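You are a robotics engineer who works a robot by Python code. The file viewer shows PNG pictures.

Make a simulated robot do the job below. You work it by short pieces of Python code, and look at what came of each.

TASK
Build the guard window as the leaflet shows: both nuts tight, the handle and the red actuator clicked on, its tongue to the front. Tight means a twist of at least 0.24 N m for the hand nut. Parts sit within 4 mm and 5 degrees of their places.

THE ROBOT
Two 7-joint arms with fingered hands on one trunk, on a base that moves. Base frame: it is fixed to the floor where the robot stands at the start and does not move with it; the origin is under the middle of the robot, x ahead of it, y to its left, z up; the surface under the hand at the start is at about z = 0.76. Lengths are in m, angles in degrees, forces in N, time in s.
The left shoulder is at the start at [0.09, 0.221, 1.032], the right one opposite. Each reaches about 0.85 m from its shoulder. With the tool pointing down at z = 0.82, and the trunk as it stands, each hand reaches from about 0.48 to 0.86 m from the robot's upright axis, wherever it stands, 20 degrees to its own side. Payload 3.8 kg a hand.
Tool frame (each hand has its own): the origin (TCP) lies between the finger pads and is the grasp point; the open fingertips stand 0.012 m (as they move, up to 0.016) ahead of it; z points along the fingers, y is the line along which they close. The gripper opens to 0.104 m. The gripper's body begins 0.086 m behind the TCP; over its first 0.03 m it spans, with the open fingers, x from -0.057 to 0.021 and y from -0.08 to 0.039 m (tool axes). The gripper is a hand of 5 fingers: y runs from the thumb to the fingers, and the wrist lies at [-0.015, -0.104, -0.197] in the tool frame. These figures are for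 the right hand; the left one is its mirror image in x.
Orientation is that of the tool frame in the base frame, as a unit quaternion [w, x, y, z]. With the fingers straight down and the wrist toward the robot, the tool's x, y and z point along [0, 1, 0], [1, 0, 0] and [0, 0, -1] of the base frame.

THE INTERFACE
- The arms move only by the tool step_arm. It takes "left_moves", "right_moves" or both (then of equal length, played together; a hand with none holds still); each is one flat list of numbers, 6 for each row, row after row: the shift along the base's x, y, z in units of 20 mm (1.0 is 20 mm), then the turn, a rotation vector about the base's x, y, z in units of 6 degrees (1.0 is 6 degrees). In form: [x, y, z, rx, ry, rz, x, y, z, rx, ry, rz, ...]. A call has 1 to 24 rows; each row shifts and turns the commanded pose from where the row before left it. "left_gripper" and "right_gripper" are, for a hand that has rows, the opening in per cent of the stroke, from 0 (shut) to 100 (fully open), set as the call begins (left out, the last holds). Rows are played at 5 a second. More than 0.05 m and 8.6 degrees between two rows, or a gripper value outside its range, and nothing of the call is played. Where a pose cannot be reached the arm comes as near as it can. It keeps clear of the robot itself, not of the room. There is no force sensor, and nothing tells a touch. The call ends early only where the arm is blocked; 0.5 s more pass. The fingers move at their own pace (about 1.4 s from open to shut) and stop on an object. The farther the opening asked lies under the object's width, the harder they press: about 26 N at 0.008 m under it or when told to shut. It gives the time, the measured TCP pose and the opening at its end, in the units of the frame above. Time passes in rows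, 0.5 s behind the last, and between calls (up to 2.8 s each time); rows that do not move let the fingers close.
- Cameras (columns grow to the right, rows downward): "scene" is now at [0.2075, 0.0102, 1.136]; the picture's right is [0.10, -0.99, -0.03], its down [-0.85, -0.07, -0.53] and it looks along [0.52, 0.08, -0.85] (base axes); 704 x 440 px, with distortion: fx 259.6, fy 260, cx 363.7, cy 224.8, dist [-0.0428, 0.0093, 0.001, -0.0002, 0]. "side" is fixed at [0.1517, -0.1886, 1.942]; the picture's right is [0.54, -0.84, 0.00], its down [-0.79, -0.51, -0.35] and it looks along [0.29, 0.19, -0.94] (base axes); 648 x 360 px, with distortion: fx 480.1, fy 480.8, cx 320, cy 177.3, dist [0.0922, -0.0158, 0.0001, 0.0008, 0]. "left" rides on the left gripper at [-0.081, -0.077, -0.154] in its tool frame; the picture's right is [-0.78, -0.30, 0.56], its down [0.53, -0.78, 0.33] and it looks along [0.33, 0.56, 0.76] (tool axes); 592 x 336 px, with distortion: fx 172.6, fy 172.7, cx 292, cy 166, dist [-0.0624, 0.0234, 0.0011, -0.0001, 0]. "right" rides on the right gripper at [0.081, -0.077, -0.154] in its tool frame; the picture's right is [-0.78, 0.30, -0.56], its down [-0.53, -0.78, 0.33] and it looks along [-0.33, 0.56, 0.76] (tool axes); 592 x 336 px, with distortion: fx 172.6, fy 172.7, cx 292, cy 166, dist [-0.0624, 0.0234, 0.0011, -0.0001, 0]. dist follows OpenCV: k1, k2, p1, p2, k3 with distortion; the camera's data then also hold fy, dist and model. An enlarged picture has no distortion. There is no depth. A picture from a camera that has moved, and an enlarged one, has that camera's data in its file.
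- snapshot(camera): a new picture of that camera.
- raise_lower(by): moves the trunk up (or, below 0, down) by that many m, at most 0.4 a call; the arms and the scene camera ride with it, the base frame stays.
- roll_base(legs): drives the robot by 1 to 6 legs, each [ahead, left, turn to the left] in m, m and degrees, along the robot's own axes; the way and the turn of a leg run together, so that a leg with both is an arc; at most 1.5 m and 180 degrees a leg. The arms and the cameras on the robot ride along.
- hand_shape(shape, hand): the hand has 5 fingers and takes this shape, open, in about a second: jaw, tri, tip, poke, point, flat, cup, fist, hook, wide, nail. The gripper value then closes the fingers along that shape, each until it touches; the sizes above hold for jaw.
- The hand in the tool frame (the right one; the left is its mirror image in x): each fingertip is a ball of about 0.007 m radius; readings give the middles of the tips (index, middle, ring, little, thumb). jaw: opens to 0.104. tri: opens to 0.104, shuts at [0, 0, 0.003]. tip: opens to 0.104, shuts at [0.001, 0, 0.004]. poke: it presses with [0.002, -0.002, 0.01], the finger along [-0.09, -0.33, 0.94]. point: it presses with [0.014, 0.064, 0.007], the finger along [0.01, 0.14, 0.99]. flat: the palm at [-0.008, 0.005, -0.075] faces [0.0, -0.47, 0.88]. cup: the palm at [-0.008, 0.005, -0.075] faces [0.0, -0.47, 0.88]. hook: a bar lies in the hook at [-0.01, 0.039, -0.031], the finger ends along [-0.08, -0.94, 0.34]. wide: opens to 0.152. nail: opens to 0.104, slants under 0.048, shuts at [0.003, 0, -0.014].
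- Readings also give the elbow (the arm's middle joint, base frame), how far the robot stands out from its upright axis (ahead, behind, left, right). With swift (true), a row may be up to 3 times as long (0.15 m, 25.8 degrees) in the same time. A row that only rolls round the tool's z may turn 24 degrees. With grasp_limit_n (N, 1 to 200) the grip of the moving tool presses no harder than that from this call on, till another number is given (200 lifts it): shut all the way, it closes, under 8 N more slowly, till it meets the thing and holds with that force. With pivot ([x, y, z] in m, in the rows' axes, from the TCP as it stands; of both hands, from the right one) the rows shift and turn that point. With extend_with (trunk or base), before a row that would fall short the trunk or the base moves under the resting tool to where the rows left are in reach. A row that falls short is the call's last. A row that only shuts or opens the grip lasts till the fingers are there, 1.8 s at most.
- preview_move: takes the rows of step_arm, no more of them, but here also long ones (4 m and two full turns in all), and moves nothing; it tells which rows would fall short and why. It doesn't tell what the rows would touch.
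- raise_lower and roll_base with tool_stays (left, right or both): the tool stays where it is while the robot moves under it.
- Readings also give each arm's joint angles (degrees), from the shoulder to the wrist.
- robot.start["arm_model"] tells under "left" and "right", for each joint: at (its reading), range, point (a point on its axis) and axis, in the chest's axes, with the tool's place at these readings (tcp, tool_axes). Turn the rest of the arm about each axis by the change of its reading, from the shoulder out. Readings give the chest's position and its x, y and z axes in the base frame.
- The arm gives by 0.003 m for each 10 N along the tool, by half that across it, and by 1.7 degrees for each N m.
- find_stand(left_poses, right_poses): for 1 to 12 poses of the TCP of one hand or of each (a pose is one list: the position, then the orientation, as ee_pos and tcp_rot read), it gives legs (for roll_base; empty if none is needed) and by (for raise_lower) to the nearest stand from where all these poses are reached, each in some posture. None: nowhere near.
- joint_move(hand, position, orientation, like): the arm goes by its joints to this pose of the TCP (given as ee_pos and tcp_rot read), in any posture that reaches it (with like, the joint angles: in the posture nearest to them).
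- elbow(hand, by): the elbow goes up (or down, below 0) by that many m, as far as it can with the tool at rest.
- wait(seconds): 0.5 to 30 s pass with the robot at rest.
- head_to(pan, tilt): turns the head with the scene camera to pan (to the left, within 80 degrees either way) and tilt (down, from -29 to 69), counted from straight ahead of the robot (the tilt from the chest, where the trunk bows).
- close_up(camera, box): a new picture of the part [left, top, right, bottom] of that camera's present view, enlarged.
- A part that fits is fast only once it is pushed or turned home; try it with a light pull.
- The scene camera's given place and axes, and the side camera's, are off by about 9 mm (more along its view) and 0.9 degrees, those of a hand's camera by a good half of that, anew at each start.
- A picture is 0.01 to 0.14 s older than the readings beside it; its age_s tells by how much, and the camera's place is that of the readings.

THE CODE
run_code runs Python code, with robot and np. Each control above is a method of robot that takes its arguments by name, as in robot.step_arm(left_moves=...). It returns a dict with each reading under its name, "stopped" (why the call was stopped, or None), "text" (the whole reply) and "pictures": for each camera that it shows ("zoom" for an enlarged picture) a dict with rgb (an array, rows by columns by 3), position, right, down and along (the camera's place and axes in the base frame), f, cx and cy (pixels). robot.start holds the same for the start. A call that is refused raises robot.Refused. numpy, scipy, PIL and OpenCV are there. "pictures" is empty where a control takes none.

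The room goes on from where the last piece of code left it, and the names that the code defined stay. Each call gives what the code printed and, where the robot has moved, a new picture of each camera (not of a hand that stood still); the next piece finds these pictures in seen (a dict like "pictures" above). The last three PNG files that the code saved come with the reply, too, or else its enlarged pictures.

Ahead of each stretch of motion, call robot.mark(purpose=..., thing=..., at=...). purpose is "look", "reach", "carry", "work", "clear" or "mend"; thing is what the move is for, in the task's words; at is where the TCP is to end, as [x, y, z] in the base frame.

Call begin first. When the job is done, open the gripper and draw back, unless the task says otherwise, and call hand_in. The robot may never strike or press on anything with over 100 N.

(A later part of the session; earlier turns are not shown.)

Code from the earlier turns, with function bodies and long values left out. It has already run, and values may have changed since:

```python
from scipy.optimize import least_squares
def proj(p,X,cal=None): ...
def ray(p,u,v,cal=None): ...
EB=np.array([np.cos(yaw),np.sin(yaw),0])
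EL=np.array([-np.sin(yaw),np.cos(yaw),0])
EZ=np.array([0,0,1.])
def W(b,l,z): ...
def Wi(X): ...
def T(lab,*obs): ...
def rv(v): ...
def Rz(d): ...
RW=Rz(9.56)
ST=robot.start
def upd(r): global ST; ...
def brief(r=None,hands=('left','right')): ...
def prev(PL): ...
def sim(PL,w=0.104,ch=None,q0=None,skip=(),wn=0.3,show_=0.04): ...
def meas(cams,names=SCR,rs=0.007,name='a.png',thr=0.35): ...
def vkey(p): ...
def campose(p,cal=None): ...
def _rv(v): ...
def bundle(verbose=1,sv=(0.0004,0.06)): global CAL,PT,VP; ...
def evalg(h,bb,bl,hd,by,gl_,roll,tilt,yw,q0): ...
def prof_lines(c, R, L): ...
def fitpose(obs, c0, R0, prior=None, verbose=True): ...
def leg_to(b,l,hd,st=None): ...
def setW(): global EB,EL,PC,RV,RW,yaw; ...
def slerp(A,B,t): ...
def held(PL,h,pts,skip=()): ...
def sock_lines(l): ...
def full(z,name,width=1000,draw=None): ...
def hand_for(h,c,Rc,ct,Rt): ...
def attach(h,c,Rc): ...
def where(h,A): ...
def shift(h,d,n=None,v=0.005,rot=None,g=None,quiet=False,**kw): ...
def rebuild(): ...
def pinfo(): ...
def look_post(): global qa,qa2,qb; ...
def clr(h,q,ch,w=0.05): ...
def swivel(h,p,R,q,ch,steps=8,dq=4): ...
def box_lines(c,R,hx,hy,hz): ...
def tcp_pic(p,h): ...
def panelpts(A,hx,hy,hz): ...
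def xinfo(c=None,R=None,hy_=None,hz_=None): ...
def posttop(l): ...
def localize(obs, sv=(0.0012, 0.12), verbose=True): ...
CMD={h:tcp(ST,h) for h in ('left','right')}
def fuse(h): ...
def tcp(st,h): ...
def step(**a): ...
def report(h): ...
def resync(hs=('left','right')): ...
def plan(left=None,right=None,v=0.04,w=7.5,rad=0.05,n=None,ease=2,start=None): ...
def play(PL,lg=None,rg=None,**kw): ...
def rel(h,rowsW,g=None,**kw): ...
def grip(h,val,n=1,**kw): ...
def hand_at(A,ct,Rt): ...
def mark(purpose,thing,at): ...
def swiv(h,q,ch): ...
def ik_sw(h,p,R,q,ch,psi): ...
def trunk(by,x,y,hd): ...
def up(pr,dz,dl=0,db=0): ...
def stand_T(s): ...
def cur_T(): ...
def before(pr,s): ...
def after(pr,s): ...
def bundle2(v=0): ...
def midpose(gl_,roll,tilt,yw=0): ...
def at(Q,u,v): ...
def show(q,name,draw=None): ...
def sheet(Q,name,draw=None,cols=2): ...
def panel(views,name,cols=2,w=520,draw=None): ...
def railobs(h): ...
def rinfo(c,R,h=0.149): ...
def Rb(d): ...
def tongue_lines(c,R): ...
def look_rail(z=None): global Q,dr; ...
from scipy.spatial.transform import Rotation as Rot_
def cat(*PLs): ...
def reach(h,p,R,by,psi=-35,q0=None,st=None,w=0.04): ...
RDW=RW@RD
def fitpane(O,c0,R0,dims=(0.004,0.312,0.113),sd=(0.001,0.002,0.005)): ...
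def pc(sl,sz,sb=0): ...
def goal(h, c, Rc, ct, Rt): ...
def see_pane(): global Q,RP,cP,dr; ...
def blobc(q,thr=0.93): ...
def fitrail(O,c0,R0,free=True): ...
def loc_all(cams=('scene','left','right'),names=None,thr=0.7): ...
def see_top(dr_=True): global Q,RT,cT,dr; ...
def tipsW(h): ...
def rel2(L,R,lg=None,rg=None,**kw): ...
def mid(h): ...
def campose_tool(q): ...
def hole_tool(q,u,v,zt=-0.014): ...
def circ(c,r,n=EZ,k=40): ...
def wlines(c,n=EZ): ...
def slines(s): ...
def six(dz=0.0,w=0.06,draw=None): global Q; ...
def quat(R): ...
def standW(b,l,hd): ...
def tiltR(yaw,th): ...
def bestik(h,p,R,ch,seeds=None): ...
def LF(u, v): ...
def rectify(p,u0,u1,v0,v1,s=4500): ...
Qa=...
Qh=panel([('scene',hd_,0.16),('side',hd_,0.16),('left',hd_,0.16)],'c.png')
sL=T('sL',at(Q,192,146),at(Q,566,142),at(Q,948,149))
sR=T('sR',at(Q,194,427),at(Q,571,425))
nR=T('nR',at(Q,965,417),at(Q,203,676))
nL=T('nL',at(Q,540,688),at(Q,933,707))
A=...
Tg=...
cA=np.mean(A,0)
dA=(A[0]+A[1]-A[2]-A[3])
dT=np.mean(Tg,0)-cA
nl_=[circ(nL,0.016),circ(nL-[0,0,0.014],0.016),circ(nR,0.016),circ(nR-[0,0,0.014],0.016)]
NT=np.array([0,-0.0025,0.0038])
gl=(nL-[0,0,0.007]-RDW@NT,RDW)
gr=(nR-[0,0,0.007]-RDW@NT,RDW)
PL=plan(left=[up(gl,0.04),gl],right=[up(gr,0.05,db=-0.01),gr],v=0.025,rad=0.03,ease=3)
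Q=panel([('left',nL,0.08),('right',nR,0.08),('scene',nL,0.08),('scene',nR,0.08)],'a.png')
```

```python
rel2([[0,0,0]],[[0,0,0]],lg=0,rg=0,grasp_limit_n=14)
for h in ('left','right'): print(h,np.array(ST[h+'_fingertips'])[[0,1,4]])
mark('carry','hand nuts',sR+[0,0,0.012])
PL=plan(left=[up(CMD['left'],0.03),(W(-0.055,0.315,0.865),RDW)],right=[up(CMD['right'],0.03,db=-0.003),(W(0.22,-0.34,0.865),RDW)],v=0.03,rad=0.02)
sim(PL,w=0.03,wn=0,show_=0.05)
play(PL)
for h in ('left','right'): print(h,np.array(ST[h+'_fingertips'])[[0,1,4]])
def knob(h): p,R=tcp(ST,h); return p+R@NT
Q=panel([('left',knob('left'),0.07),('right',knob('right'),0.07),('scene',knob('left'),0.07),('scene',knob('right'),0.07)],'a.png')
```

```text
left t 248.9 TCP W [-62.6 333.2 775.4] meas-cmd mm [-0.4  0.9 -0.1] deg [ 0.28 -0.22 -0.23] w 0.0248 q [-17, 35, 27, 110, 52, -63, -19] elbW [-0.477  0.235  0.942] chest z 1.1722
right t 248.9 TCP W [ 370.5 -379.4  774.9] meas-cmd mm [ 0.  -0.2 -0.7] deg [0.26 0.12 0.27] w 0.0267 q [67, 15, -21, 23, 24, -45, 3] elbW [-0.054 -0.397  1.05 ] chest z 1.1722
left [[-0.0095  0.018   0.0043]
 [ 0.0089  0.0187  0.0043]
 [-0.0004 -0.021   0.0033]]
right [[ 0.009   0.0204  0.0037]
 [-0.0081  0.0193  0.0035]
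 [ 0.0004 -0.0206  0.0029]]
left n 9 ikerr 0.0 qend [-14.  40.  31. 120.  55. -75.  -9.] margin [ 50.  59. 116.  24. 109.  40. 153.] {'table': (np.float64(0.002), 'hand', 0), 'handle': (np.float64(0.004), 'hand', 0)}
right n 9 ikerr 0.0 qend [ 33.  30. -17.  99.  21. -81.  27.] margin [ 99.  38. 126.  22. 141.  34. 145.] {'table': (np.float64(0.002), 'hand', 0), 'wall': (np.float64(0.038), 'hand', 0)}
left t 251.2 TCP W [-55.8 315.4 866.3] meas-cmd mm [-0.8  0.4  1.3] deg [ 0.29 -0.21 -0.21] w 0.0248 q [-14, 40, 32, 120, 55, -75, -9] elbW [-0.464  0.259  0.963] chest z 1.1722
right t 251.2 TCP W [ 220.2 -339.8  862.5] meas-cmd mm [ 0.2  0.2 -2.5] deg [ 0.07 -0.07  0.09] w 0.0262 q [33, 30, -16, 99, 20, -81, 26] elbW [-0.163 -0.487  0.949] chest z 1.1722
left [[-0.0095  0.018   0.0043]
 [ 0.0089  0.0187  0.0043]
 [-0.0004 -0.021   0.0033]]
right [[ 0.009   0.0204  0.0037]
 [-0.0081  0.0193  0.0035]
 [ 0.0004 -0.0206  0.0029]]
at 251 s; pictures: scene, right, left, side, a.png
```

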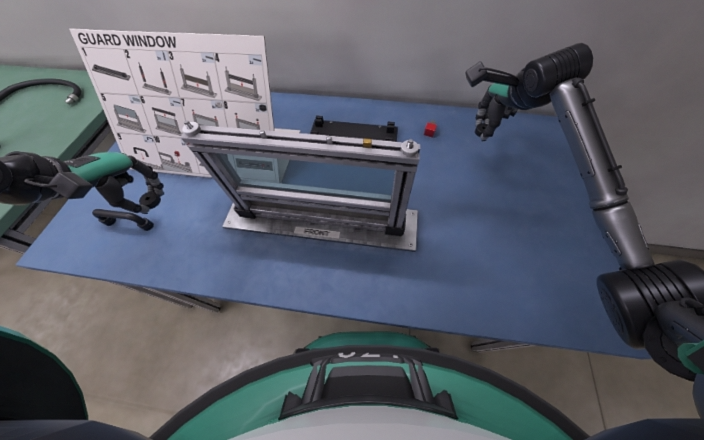

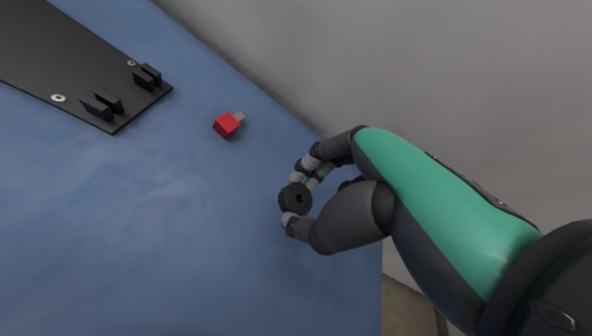

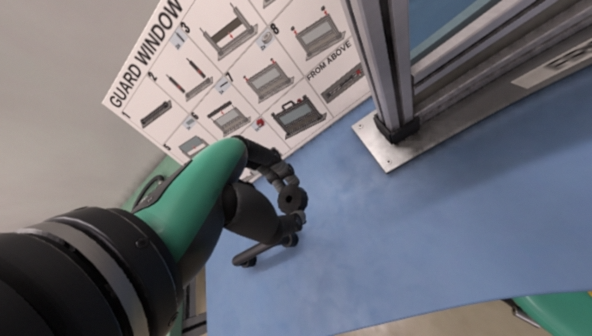

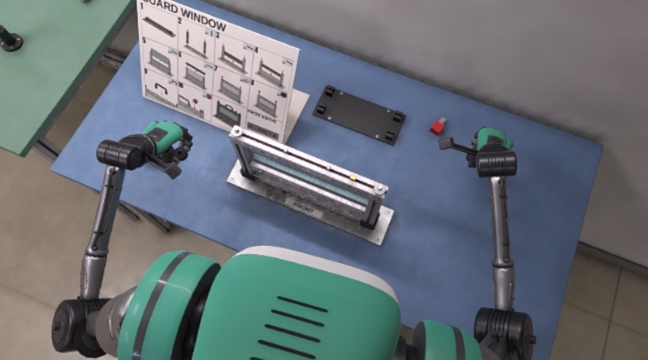

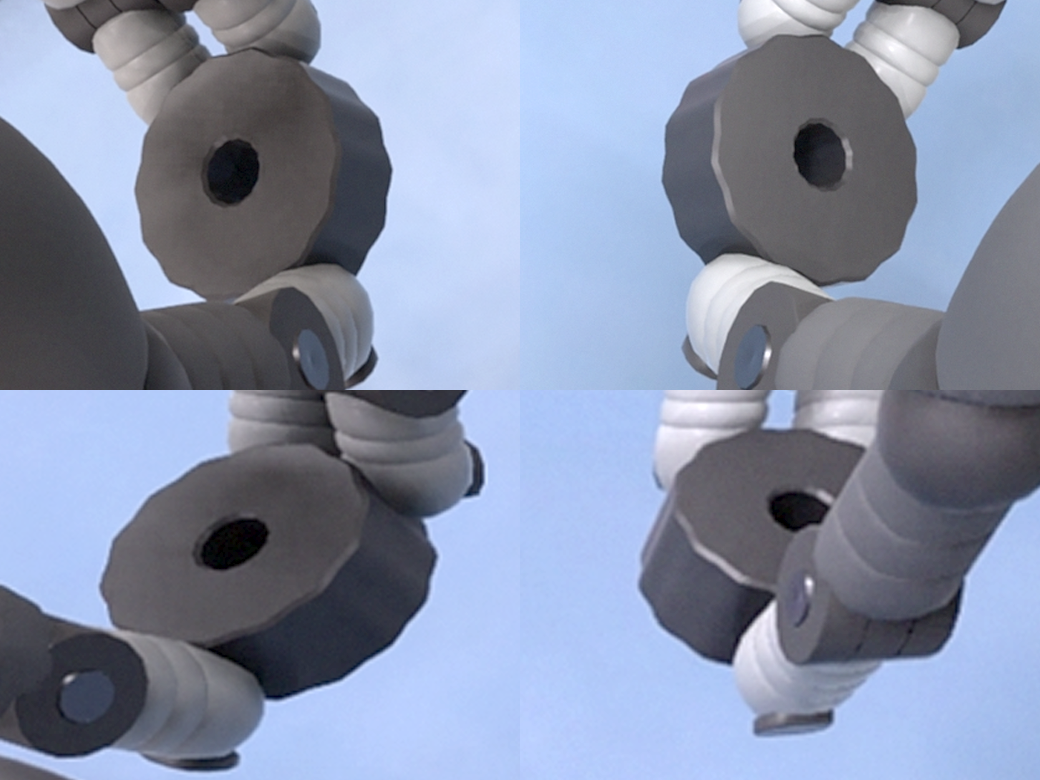

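```python
def fitnut(top,bot,hole,c0,Rr=0.0165,show=True):
    def f(x):
        n=_rv([x[3],x[4],0])@EZ; c=c0+x[:3]; r=[]
        for pts,dz in ((top,0),(bot,-0.0137)):
            for q,u,v in pts:
                t,d=ray(q,u,v); cc=c+dz*n; X=t+d*((cc-t)@n)/(d@n); r.append((np.linalg.norm(X-cc)-x[5]-Rr)/0.0003)
        for q,u,v in hole:
            t,d=ray(q,u,v); r+=list(np.cross(c-t,d)/0.0002)
        return np.r_[r,x[5]/0.0002,x[:3]/0.005]
    s=least_squares(f,np.zeros(6),x_scale=1e-3); x=s.x; n=_rv([x[3],x[4],0])@EZ
    if show: print('top W',(Wi(c0+x[:3])*1000).round(1),'axis lean (b,l) deg',np.degrees((RW.T@n)[:2]).round(1),'R',round((Rr+x[5])*1000,2),'res',s.fun[:len(top)+len(bot)].round(1))
    return c0+x[:3],n
P=lambda L:[at(Q,*p) for p in L]
cl,nl=fitnut(P([(135,188),(142,142),(160,104),(196,70),(242,48),(283,59),(319,95),(339,140),(332,196),(149,245),(186,283),(101,587),(111,543),(151,503),(205,468),(264,447),(318,448),(360,474),(368,512),(348,553),(306,593),(250,627)]),P([(392,170),(382,122),(386,222),(352,90),(437,557),(425,603),(388,645),(335,680),(278,697)]),P([(231,173),(231,543)]),knob('left')+[0,0,0.007])
cr,nr=fitnut(P([(917,205),(913,145),(896,103),(822,39),(778,38),(737,62),(714,115),(716,170),(740,228),(901,250),(867,280),(671,482),(700,449),(745,432),(808,428),(678,522),(702,560),(747,584)]),P([(662,178),(669,125),(693,81),(675,235),(639,588),(650,622),(683,648),(722,661)]),P([(823,154),(801,508)]),knob('right')+[0,0,0.007])
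NUT={}
for h,c,n in (('left',cl,nl),('right',cr,nr)):
    p,R=campose_tool(Q[0 if h=='left' else 1]); NUT[h]=(R.T@(c-p),R.T@n); print(h,NUT[h][0].round(4),np.degrees(NUT[h][1][:2]).round(1))
r=upd(robot.raise_lower(by=0.19)); brief(); resync(); report('left'); report('right')
```

```text
top W [-56.4 314.1 870.2] axis lean (b,l) deg [2.6 0.8] R 16.24 res [ 0.4  1.1  1.1 -1.   0.3 -1.7 -1.6  2.   1.5 -1.2 -1.8 -0.4  0.9 -1.7 -1.3  0.7  0.9  1.4  1.9  0.7 -0.8  0.3  0.1  1.1  0.6 -0.3  0.6 -0.4 -1.9
 -1.6 -1.8]
top W [ 220.9 -338.5  868.4] axis lean (b,l) deg [0.7 2.1] R 16.25 res [-0.6 -1.9 -2.1 -0.2  0.3  1.1  0.3 -0.5 -0.5  0.5  0.9  0.5 -0.8 -1.2  1.3 -0.9  2.3  1.8 -0.3 -0.5  1.7  1.3 -1.   1.  -0.5 -3.8]
left [-0.0004 -0.0013 -0.0045] [1.1 2.8]
right [ 0.0019  0.0009 -0.0058] [2.1 0.9]
t 254.1 stopped None base [0.1105, -0.1691, 17.6] chest [0.0816, -0.1764, 1.3637] pitch 0.1
left [0.3641, 0.3577, 1.0542] [-0.001, 0.647, 0.762, 0.003] w 0.024 q [-14.0, 43.1, 24.5, 114.0, 53.4, -72.9, -8.3] elb [-0.0367, 0.2332, 1.1609]
right [0.7474, -0.2409, 1.0525] [0.001, 0.645, 0.764, 0.001] w 0.0262 q [30.4, 23.3, -14.7, 89.4, 16.3, -78.3, 21.1] elb [0.3718, -0.4293, 1.1425]
left t 254.1 TCP W [ -56.   316.6 1053.6] meas-cmd mm [0. 0. 0.] deg [0. 0. 0.] w 0.024 q [-14, 43, 24, 114, 53, -73, -8] elbW [-0.473  0.261  1.161] chest z 1.3637
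right t 254.1 TCP W [ 220.6 -338.2 1052.1] meas-cmd mm [0. 0. 0.] deg [0. 0. 0.] w 0.0262 q [30, 23, -15, 89, 16, -78, 21] elbW [-0.181 -0.46   1.142] chest z 1.3637
at 254 s; pictures: scene, right, left, side
```

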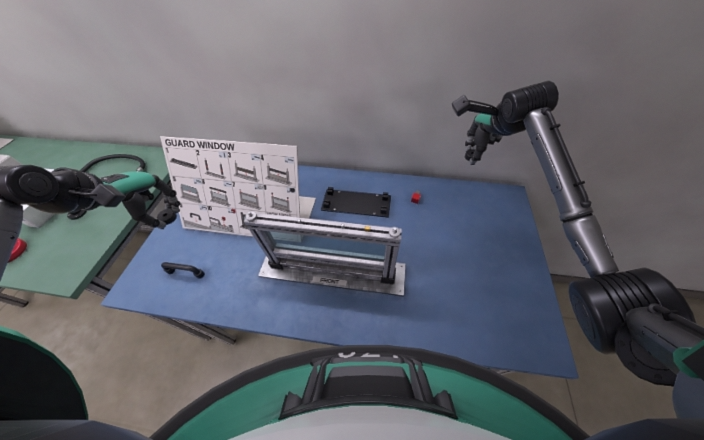

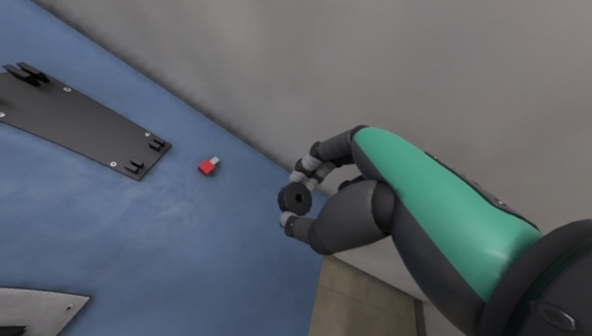

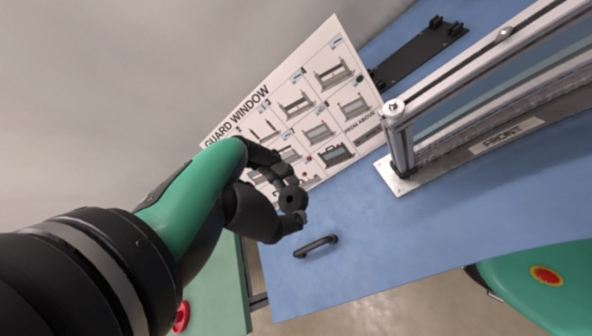

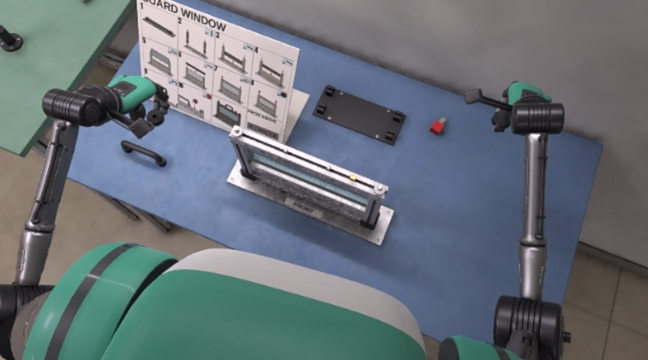

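```python
NUT['right']=(np.array([0.001,0.0017,-0.0043]),NUT['right'][1])
def Rlev(h):
    n=RDW@NUT[h][1]; a=np.cross(n,EZ); return rv(a)@RDW
SS={'left':sL,'right':sR}
def nutpose(h,yaw,ztop,dxy=(0,0)):
    R=Rz(yaw)@Rlev(h); return np.r_[SS[h][:2],ztop]+dxy[0]*EB+dxy[1]*EL-R@NUT[h][0],R
Y0={'left':45,'right':150}; Y1={'left':-125,'right':-20}
loc_all(); resync()
hl=nutpose('left',45,1.041); hr=nutpose('right',150,1.041)
wl=[(W(-0.01,0.20,1.058),Rz(35)@RDW),hl]
wr=[(W(0.11,-0.26,1.06),Rz(70)@RDW),(W(0.02,-0.185,1.058),Rz(135)@RDW),hr]
PL=plan(left=wl,right=wr,v=0.03,w=8.2,rad=0.03,ease=2)
o=sim(PL,w=0.03,wn=0.0,show_=0.03); r=prev(PL)
def stroke(h,y0,y1,z0,z1,n,ease=1):
    s=np.linspace(0,1,n+1)
    if ease:
        w=np.ones(n); w[0]=w[-1]=0.5; s=np.r_[0,np.cumsum(w)]/w.sum()
    Ps=[nutpose(h,y0+(y1-y0)*t,z0+(z1-z0)*t) for t in s]
    return np.array([p for p,R in Ps]),Rot_.from_matrix(np.array([R for p,R in Ps]))
PS={h:stroke(h,Y0[h],Y1[h],1.035,1.033,21) for h in SS}
sim(PS,w=0.03,wn=0.0,q0=o,show_=0.03)
def coarse(PL,n):
    out={}
    for h in PL:
        idx=np.round(np.linspace(0,len(PL[h][0])-1,n+1)).astype(int); out[h]=(PL[h][0][idx],PL[h][1][idx])
    return out
r=prev(cat(coarse(PL,10),coarse(PS,14)))
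```

```text
0 scene pFL 1.21 [0.1 0.1] | 1 scene pFR 1.23 [-0.   0.3] | 2 scene pBR 1.21 [-0.1 -0. ] | 3 scene rFL 0.85 [ 0. -0.] | 4 scene rFR 0.87 [ 0.  -0.1] | 5 scene rBL 0.87 [0.  0.1] | 6 scene rBR 0.88 [-0.  -0.2] | 7 left pFL 1.23 [-2.5 -0.6] | 8 left pBL 1.11 [-2.  -0.3] | 9 left rFL 0.92 [-1.8  0.1] | 10 left rFR 0.97 [-2.4  0.5] | 11 left rBL 0.8 [-1.5  0.1] | 12 left rBR 0.84 [-2.2  0.3] | 13 right pBR 1.13 [ 2.2 -3.8] | 14 right rFR 1.29 [ 1.  -1.8] | 15 right rBL 1.21 [ 0.3 -1.2] | 16 right rBR 1.2 [ 0.  -1.3] | 
scene shift W mm [ 0.2 -0.1  0.1] rot W [0.01 0.01 0.  ] res [-0.2  0.   0.  -0.4  0.1  0.1 -0.   0.  -0.   0.2 -0.  -0.2  0.1  0.2]
left shift W mm [-0.3 -0.4  0. ] rot W [-0.03  0.03 -0.  ] res [ 0.1  0.   0.  -0.  -0.1 -0.  -0.  -0.1 -0.2  0.   0.2  0.1]
right shift W mm [-0.5 -0.2  0.3] rot W [-0.01  0.03 -0.04] res [ 0.1  0.  -0.5  0.2  0.2 -0.1  0.3 -0.1]
left n 21 ikerr 0.0 qend [  6.  25. -15. 121.  -7. -97.  54.] margin [ 52.  48. 123.  19. 111.  18. 118.] {'studL': (np.float64(0.011), 'hand', 21), 'toprail': (np.float64(-0.004), 'hand', 21)}
right n 21 ikerr 0.0 qend [  43.   18.  -42.   81.   79. -112.  -91.] margin [ 91.  41. 105.  46.  84.   3.  81.] {'studR': (np.float64(0.014), 'hand', 21), 'toprail': (np.float64(-0.004), 'hand', 21)}
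21 rows; every row is in reach
left fingertips at the last pose, as now bent (base frame): [[0.462, 0.23, 1.035], [0.448, 0.241, 1.036], [0.421, 0.228, 1.104], [0.41, 0.234, 1.11], [0.433, 0.201, 1.035]]
right fingertips at the last pose, as now bent (base frame): [[0.481, -0.108, 1.035], [0.488, -0.093, 1.035], [0.517, -0.083, 1.103], [0.523, -0.072, 1.108], [0.522, -0.116, 1.036]]
left n 21 ikerr 0.0 qend [  45.   38.  -36.   69.   87. -113. -112.] margin [ 64.  48. 111.  21.  74.   2.  60.] {'studL': (np.float64(0.008), 'hand', 21), 'toprail': (np.float64(-0.011), 'hand', 21)}
right n 21 ikerr 0.0 qend [   4.    3.  -37.  120.  -29. -102.   55.] margin [ 70.  26. 105.  17.  85.   3.  80.] {'studR': (np.float64(0.009), 'hand', 14), 'toprail': (np.float64(-0.011), 'hand', 13)}
24 rows; every row is in reach
left fingertips at the last pose, as now bent (base frame): [[0.428, 0.204, 1.028], [0.444, 0.195, 1.028], [0.468, 0.213, 1.096], [0.479, 0.209, 1.103], [0.451, 0.237, 1.027]]
right fingertips at the last pose, as now bent (base frame): [[0.521, -0.102, 1.027], [0.517, -0.119, 1.026], [0.49, -0.134, 1.094], [0.486, -0.145, 1.1], [0.48, -0.102, 1.027]]
at 254 s; pictures: scene, side, 1712_zoom.png, 1713_zoom.png, 1714_zoom.png
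```

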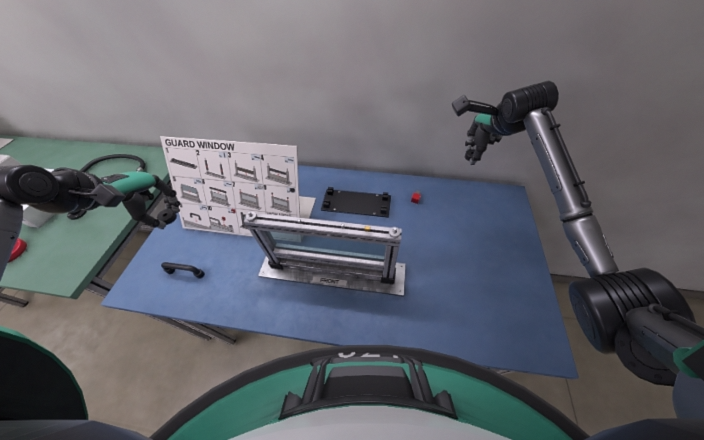

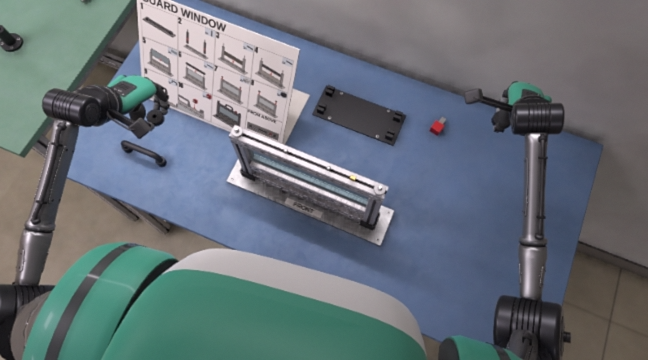

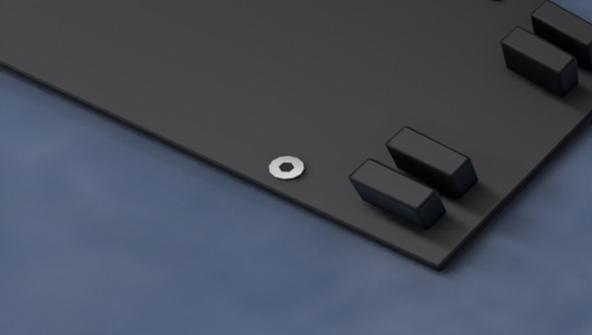

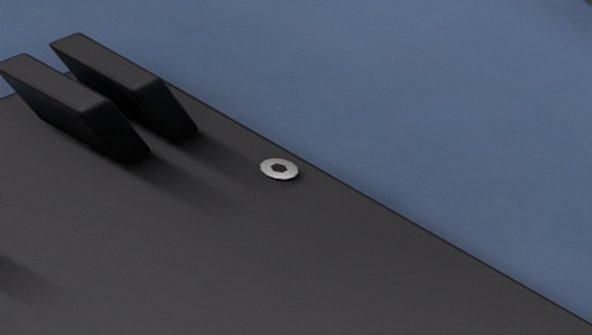

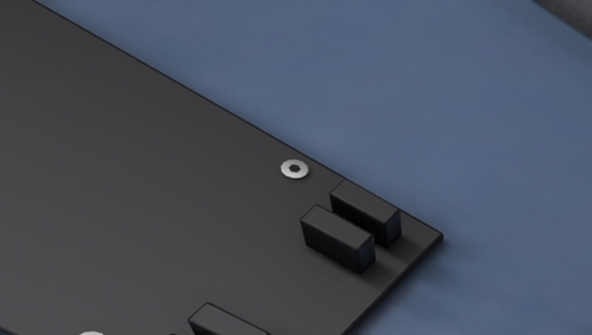

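```python
play(PL)
loc_all(); report('left'); report('right')
def nutnow(h):
    p,R=tcp(ST,h); return p+R@NUT[h][0],R@NUT[h][1]
def nlines(c,n=EZ): return [circ(c,0.0163,n),circ(c-0.0137*n,0.0163,n),circ(c,0.0042,n)]
def see_nuts(w=0.07,dz=0.008,draw=True):
    dr=[]
    for h in SS:
        c,n=nutnow(h); print(h,'nut top',(Wi(c)*1000).round(1),'bottom off stud',(RW.T@(c-0.019*n-SS[h])*1000).round(1),'lean',np.degrees((RW.T@n)[:2]).round(1),np.array(ST[h+'_fingertips'])[[0,1,4]].round(4).tolist())
        dr+=nlines(c,n)
    six(dz,w,draw=dr if draw else None)
see_nuts()
```

```text
left t 258.7 TCP W [  -0.2  167.4 1037.4] meas-cmd mm [-1.   0.5  0.8] deg [0.13 0.03 0.1 ] w 0.0247 q [6, 25, -15, 122, -7, -98, 54] elbW [-0.375  0.186  1.101] chest z 1.3629
right t 258.7 TCP W [   1.8 -164.1 1038.3] meas-cmd mm [0.2 0.7 1.6] deg [-0.15 -0.19  0.19] w 0.0249 q [52, 24, -56, 81, 91, -103, -90] elbW [-0.114 -0.441  1.203] chest z 1.3629
0 scene pFL 1.21 [0.3 0. ] | 1 scene pFR 1.14 [0.2 0.3] | 2 scene pBR 1.15 [0.1 0. ] | 3 scene rFL 0.92 [0.3 0. ] | 4 scene rFR 0.88 [ 0.4 -0. ] | 5 scene rBL 0.85 [0.3 0.2] | 6 left pFL 1.17 [-1.6 -0.4] | 7 left pBL 1.15 [-2.2 -0.1] | 8 left rFL 1.2 [-5.  -0.5] | 9 left rBL 1.11 [-5.7  0.1] | 10 right pFR 1.16 [ -0.7 -10.6] | 11 right pBR 1.23 [ -0.4 -12. ] | 12 right rFL 1.13 [ -3.5 -11.1] | 
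scene shift W mm [ 0.1 -0.   0. ] rot W [0.01 0.   0.01] res [-0.  -0.  -0.  -0.3  0.2  0.2 -0.1  0.1 -0.2  0.2  0.1 -0.2]
left shift W mm [-0.  -0.6  0.2] rot W [-0.03  0.02 -0.12] res [-0.3  0.   0.1 -0.2 -0.   0.1  0.2  0.1]
right shift W mm [2.6 0.1 0. ] rot W [ 0.01 -0.18  0.01] res [ 0.3  0.  -0.3  0.5  0.1 -0.2]
left t 258.7 TCP W [   0.3  166.4 1038.1] meas-cmd mm [-0.4 -0.4  1.5] deg [ 0.12 -0.03  0.04] w 0.0247 q [6, 25, -15, 122, -7, -98, 54] elbW [-0.375  0.186  1.101] chest z 1.3629
right t 258.7 TCP W [   4.4 -165.2 1038.5] meas-cmd mm [ 2.9 -0.4  1.8] deg [-0.09 -0.3   0.16] w 0.0249 q [52, 24, -56, 81, 91, -103, -90] elbW [-0.114 -0.441  1.203] chest z 1.3629
left nut top [  -0.4  165.1 1042.5] bottom off stud [-0.4 -0.4  7.9] lean [-0.  -0.1] [[-0.0095, 0.018, 0.0043], [0.0095, 0.018, 0.0037], [-0.0002, -0.0218, 0.0032]]
right nut top [   2.6 -165.1 1042.8] bottom off stud [ 3.  -0.4  7.7] lean [-0.3  0.1] [[0.0087, 0.0192, 0.0024], [-0.0081, 0.0193, 0.0035], [0.0006, -0.0209, 0.0029]]
at 259 s; pictures: scene, right, left, side, a.png
```

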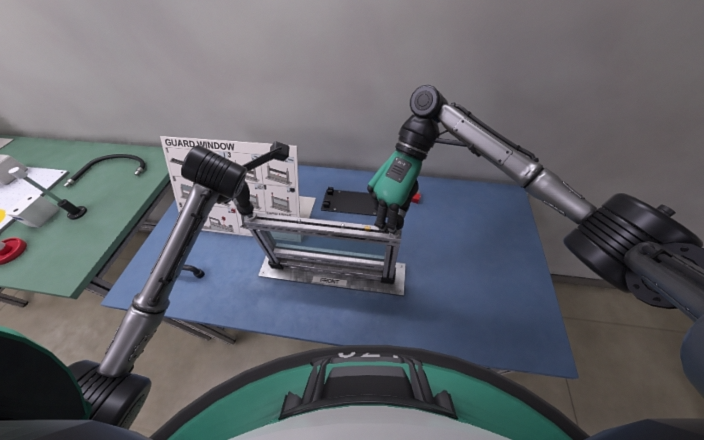

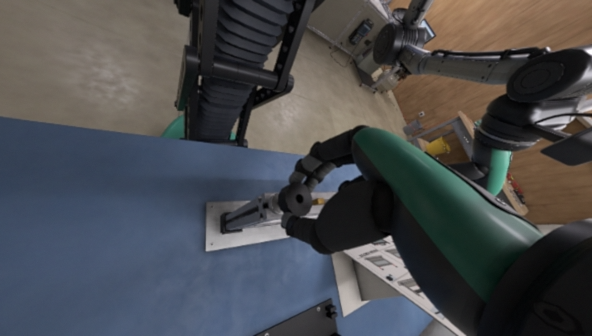

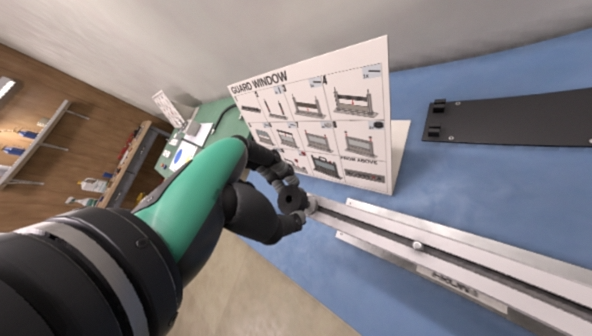

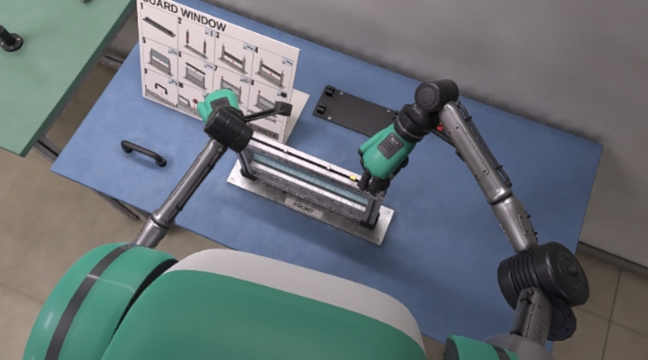

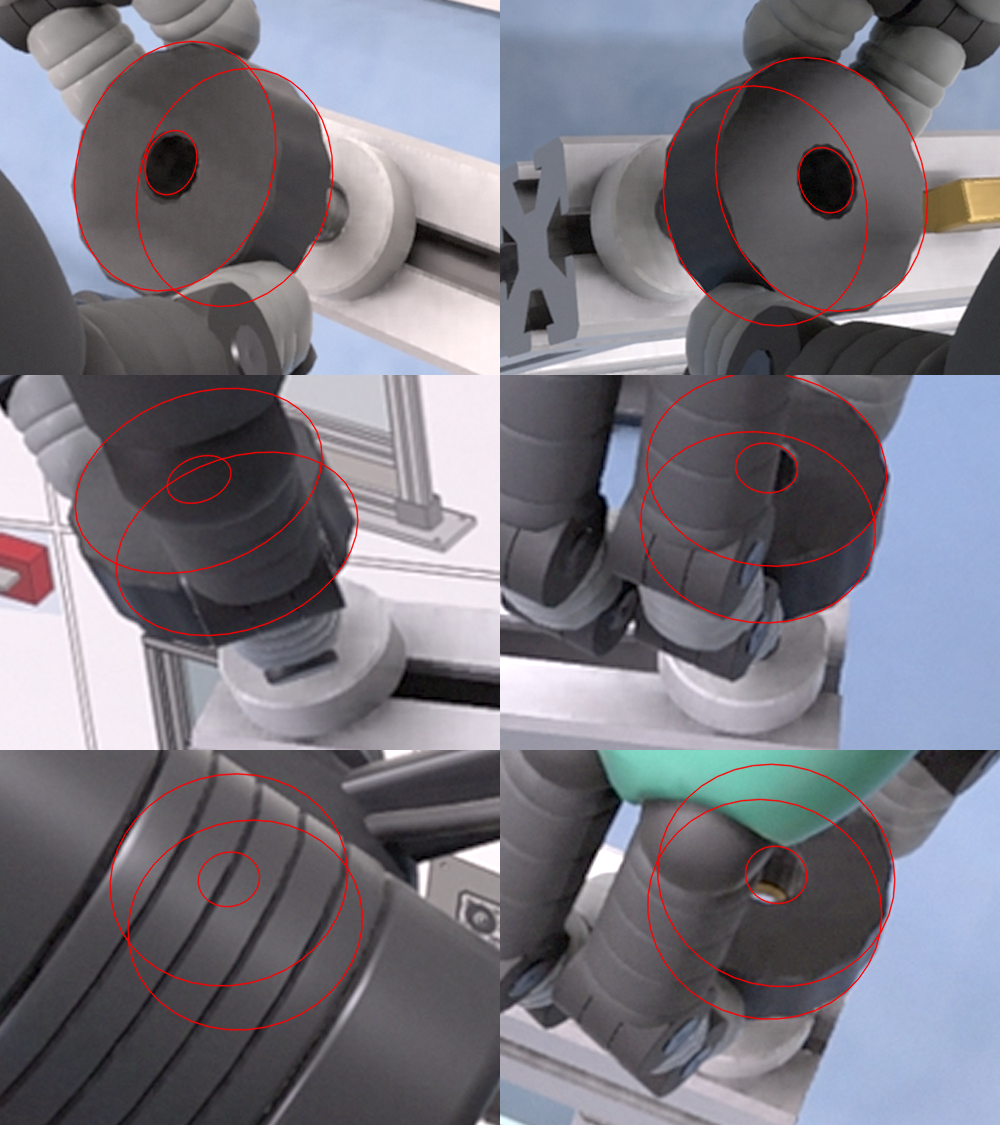

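```python
rel2([[0.2,0.2,-2],[0.2,0.2,-2.5],[0,0,-2.5],[0,0,-2],[0,0,-1.5],[0,0,-1.0]],[[-1.5,0.2,-2],[-1.4,0.2,-2.5],[0,0,-2.5],[0,0,-2],[0,0,-1.5],[0,0,-1.0]])
loc_all(); report('left'); report('right')
see_nuts()
```

```text
left t 260.9 TCP W [   1.1  167.2 1030.6] meas-cmd mm [-0.  -0.1  5.5] deg [ 0.07 -0.14  0.08] w 0.0251 q [6, 25, -15, 121, -7, -96, 54] elbW [-0.381  0.182  1.097] chest z 1.3638
right t 260.9 TCP W [  -0.1 -165.2 1026.5] meas-cmd mm [ 1.2 -0.7  1.4] deg [-0.   -0.17  0.01] w 0.0244 q [51, 24, -56, 81, 90, -102, -91] elbW [-0.12  -0.442  1.199] chest z 1.3638
0 scene pFL 1.21 [0.2 0.2] | 1 scene pFR 1.18 [-0.   0.4] | 2 scene pBR 1.21 [-0.1  0.1] | 3 scene rFL 0.89 [0.2 0.1] | 4 scene rBL 0.78 [0.2 0.2] | 5 left pFL 1.17 [ 0.4 -0. ] | 6 left pBL 1.15 [-0.1  0. ] | 7 left rFL 1.2 [-0.8  1. ] | 8 left rBL 1.09 [-1.   1.4] | 9 right pFR 1.12 [ 0. -9.] | 10 right pBR 1.23 [  0.4 -10.2] | 11 right rFL 1.09 [-1.6 -9.3] | 
scene shift W mm [ 0.1 -0.1  0.1] rot W [0.   0.   0.01] res [-0.  -0.1  0.1 -0.2  0.2  0.3 -0.1  0.1 -0.1  0. ]
left shift W mm [-0.1 -0.1  0.6] rot W [-0.01 -0.02 -0.  ] res [-0.4 -0.   0.3  0.3 -0.1 -0.1  0.1 -0.1]
right shift W mm [ 2.2  0.1 -0.3] rot W [-0.01 -0.13 -0.01] res [ 0.3 -0.  -0.2  0.5 -0.1 -0.1]
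left t 260.9 TCP W [   1.5  167.1 1031.1] meas-cmd mm [ 0.3 -0.1  6. ] deg [ 0.11 -0.22  0.04] w 0.0251 q [6, 25, -15, 121, -7, -96, 54] elbW [-0.381  0.182  1.097] chest z 1.3638
right t 260.9 TCP W [   2.3 -165.4 1026.2] meas-cmd mm [ 3.7 -0.9  1. ] deg [-0.01 -0.26 -0.04] w 0.0244 q [51, 24, -56, 81, 90, -102, -91] elbW [-0.12  -0.442  1.199] chest z 1.3638
left nut top [   0.7  165.7 1035.5] bottom off stud [0.8 0.3 0.9] lean [-0.2 -0.1] [[-0.0095, 0.018, 0.0043], [0.0095, 0.018, 0.0037], [-0.0002, -0.0218, 0.0032]]
right nut top [   0.5 -165.3 1030.5] bottom off stud [ 0.9 -0.5 -4.6] lean [-0.3  0. ] [[0.008, 0.0205, 0.004], [-0.0094, 0.0189, 0.0048], [0.0006, -0.0209, 0.0029]]
at 261 s; pictures: scene, right, left, side, a.png
```

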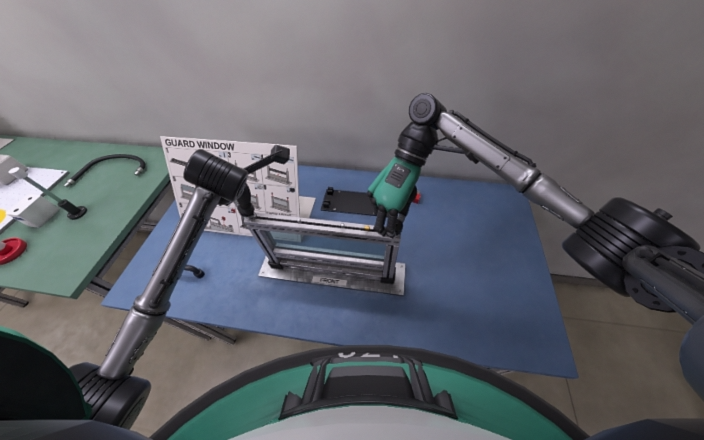

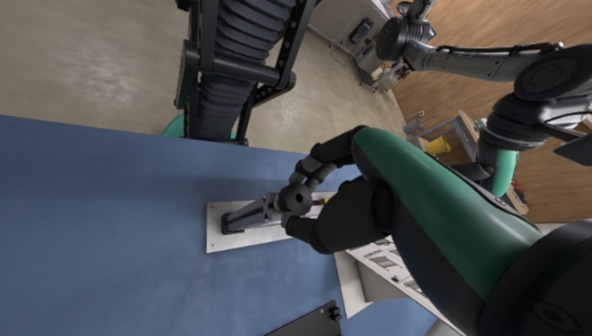

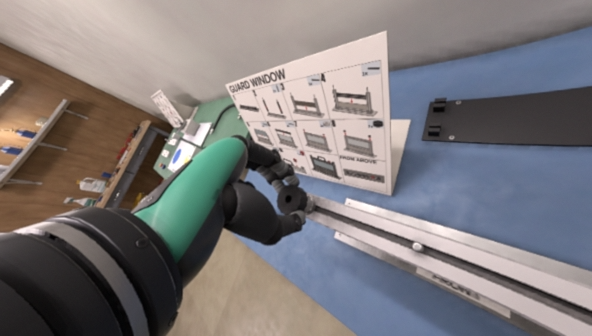

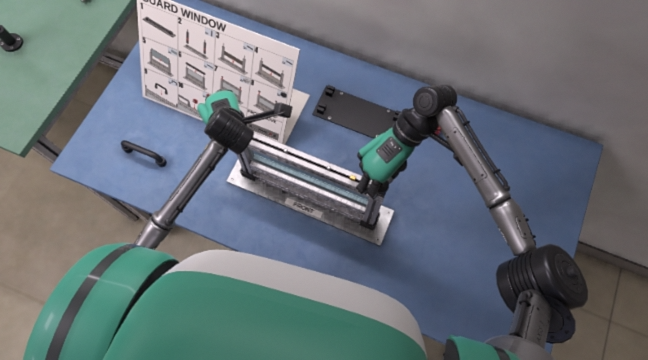

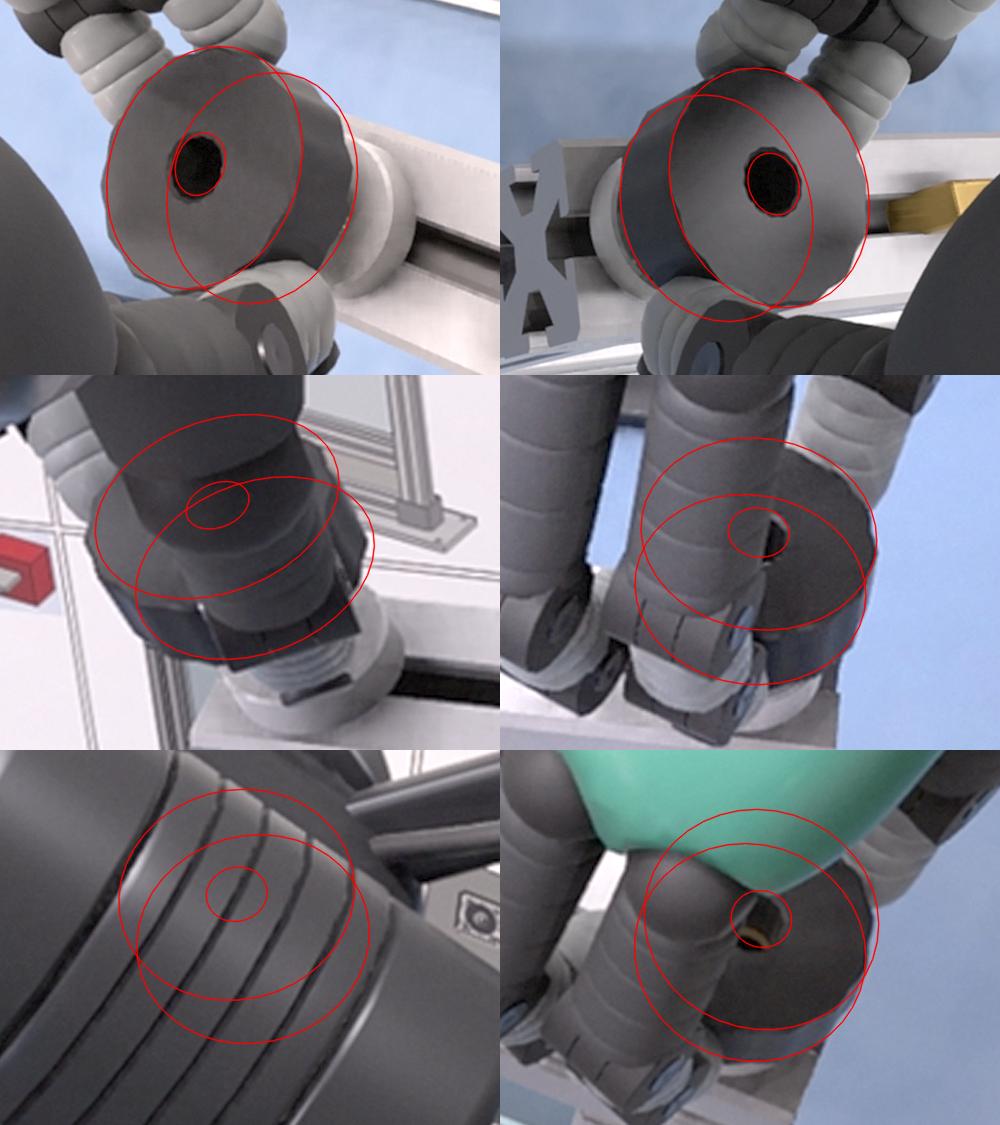

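```python
c0,_=nutnow('left')
Q=panel([('left',c0-[0,0,0.012],0.06),('scene',c0-[0,0,0.012],0.06)],'a.png',w=600)
show_=None
```

```text
at 261 s; pictures: a.png
```

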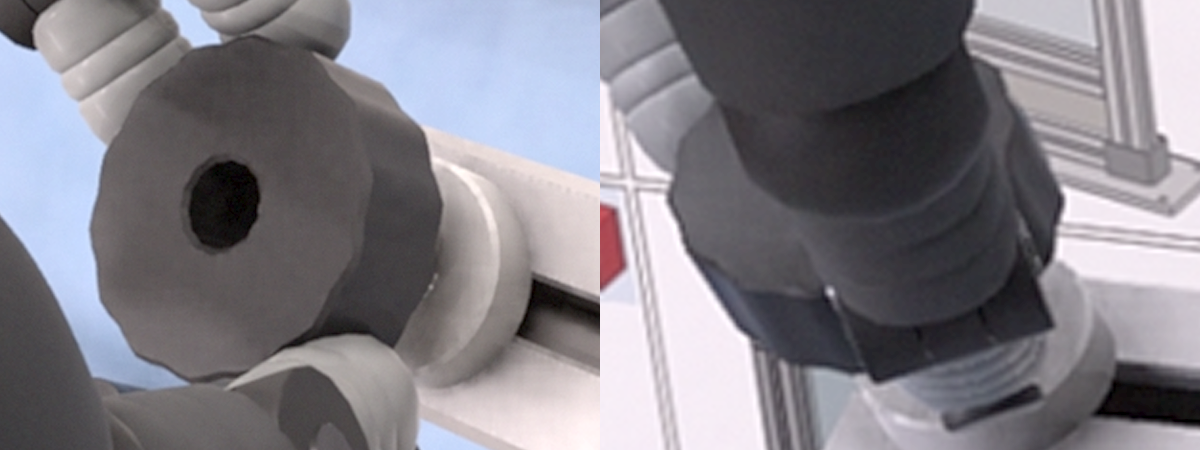

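```python
c,n=fitnut(P([(89,236),(102,158),(137,97),(193,48),(255,35),(307,53),(352,104),(373,178),(360,250),(101,305),(139,358),(198,383),(667,197),(678,147),(692,253),(745,288),(815,295),(1001,70),(975,55)]),P([(443,207),(426,130),(435,275),(385,85),(1063,202),(1053,258),(750,340),(790,364),(850,372)]),P([(221,204)]),c0)
print('bottom off stud',(RW.T@(c-0.019*n-sL)*1000).round(1))
dr=nlines(c,n)+wlines(np.r_[sL[:2],1.0066])[1::2]
sheet(Q,'a.png',dr,2)
```

```text
top W [   0.   166.7 1034.8] axis lean (b,l) deg [-1.9 -2.1] R 16.6 res [-0.2 -0.4 -0.9  0.2  0.2  0.   0.2  1.2 -0.1  0.6  0.6  0.3  0.3 -0.3 -0.   0.7  0.2  1.  -1.4 -0.4  0.9 -0.1  0.6 -0.4 -0.5  0.2 -0.1 -1.5]
bottom off stud [0.6 2.  0.2]
at 261 s; pictures: a.png
```

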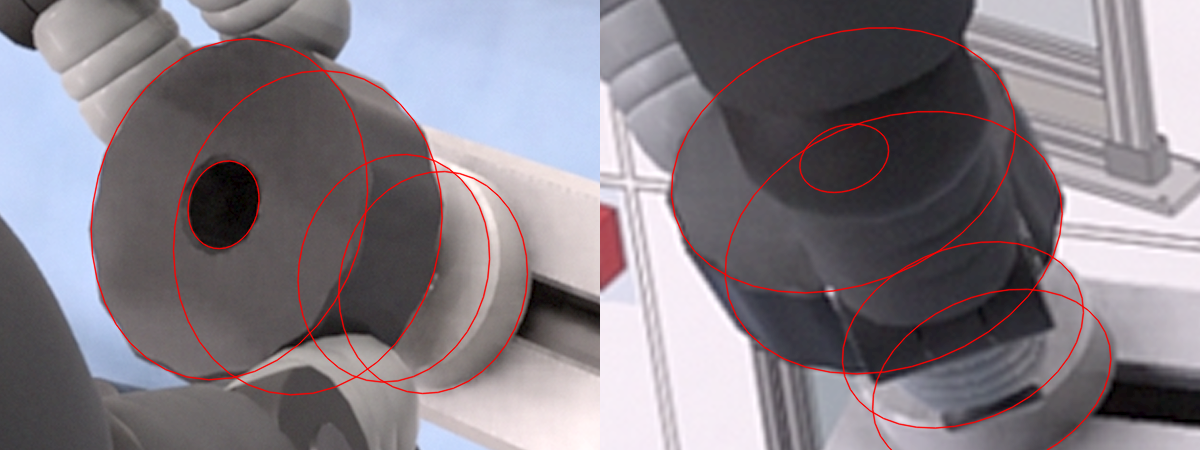

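```python
mark('mend','left hand nut',sL+[0,0,0.011])
bot=c-0.019*n; a=np.cross(n,EZ); D=rv(a)
p,R=CMD['left']; pa=p+[0,0,0.0045]   # unloaded pose
pb=np.r_[sL[:2],bot[2]]+D@(pa-bot); Rb_=D@R
pt,Rt=tcp(ST,'left'); NUT['left']=(Rt.T@(c-pt),Rt.T@n); print(NUT['left'][0].round(4),np.degrees(NUT['left'][1][:2]).round(1))
seq=[(p,R),(pa+[0,0,0.001],R),(pb+[0,0,0.001],Rb_),(pb+[0,0,0.001],Rb_),(pb-[0,0,0.001],Rb_),(pb-[0,0,0.003],Rb_),(pb-[0,0,0.0045],Rb_)]
mk=lambda seq:(np.array([s[0] for s in seq]),Rot_.from_matrix(np.array([s[1] for s in seq])))
play({'left':mk(seq)})
loc_all(); report('left'); report('right')
see_nuts()
```

```text
[ 0.0008 -0.0011 -0.0038] [0.8 0.2]
left t 262.5 TCP W [   0.8  166.2 1026.1] meas-cmd mm [-0.2  0.5  1. ] deg [-0.17  0.04  0.05] w 0.0251 q [7, 25, -14, 119, -4, -97, 53] elbW [-0.376  0.185  1.102] chest z 1.3639
0 scene pFL 1.22 [ 0.2 -0.1] | 1 scene pFR 1.17 [0.  0.2] | 2 scene pBR 1.2 [ 0.1 -0.1] | 3 scene rFL 0.86 [ 0.1 -0.1] | 4 scene rBL 0.84 [ 0.1 -0. ] | 5 left pBL 1.17 [-0.6 -0.7] | 6 left rFL 1.16 [-3.2  1.1] | 7 left rFR 1.16 [-8.6  1.9] | 8 left rBL 1.07 [-3.1  2.3] | 9 right pFR 1.12 [ 0.1 -9.2] | 10 right pBR 1.24 [  0.4 -10.3] | 11 right rFL 1.1 [-1.6 -9.2] | 
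scene shift W mm [ 0.1 -0.   0.1] rot W [-0.    0.01  0.01] res [-0.1 -0.   0.1 -0.3  0.   0.2  0.   0.2  0.1 -0. ]
left shift W mm [-0.4 -0.5  1.1] rot W [-0.03 -0.03  0.01] res [-0.2  0.3  0.2  0.2 -0.  -0.1  0.1 -0.3]
right shift W mm [ 2.3  0.1 -0.4] rot W [-0.01 -0.14  0.  ] res [ 0.3  0.  -0.2  0.4 -0.  -0.2]
left t 262.5 TCP W [   1.5  165.3 1026.4] meas-cmd mm [ 0.5 -0.4  1.4] deg [-0.19  0.    0.04] w 0.0251 q [7, 25, -14, 119, -4, -97, 53] elbW [-0.376  0.185  1.102] chest z 1.3639
right t 262.5 TCP W [   2.7 -164.9 1026.3] meas-cmd mm [ 4.1 -0.4  1.1] deg [ 0.02 -0.25 -0.06] w 0.0245 q [51, 24, -56, 81, 90, -102, -91] elbW [-0.117 -0.439  1.202] chest z 1.3639
left nut top [   0.2  165.1 1030.2] bottom off stud [ 0.1 -0.5 -4.4] lean [0.2 0.3] [[-0.0095, 0.018, 0.0043], [0.0095, 0.018, 0.0037], [-0.0002, -0.0218, 0.0032]]
right nut top [   0.9 -164.8 1030.6] bottom off stud [ 1.3 -0.  -4.5] lean [-0.2 -0. ] [[0.008, 0.0205, 0.004], [-0.0094, 0.0189, 0.0048], [0.0006, -0.0209, 0.0029]]
at 263 s; pictures: scene, left, side, a.png
```

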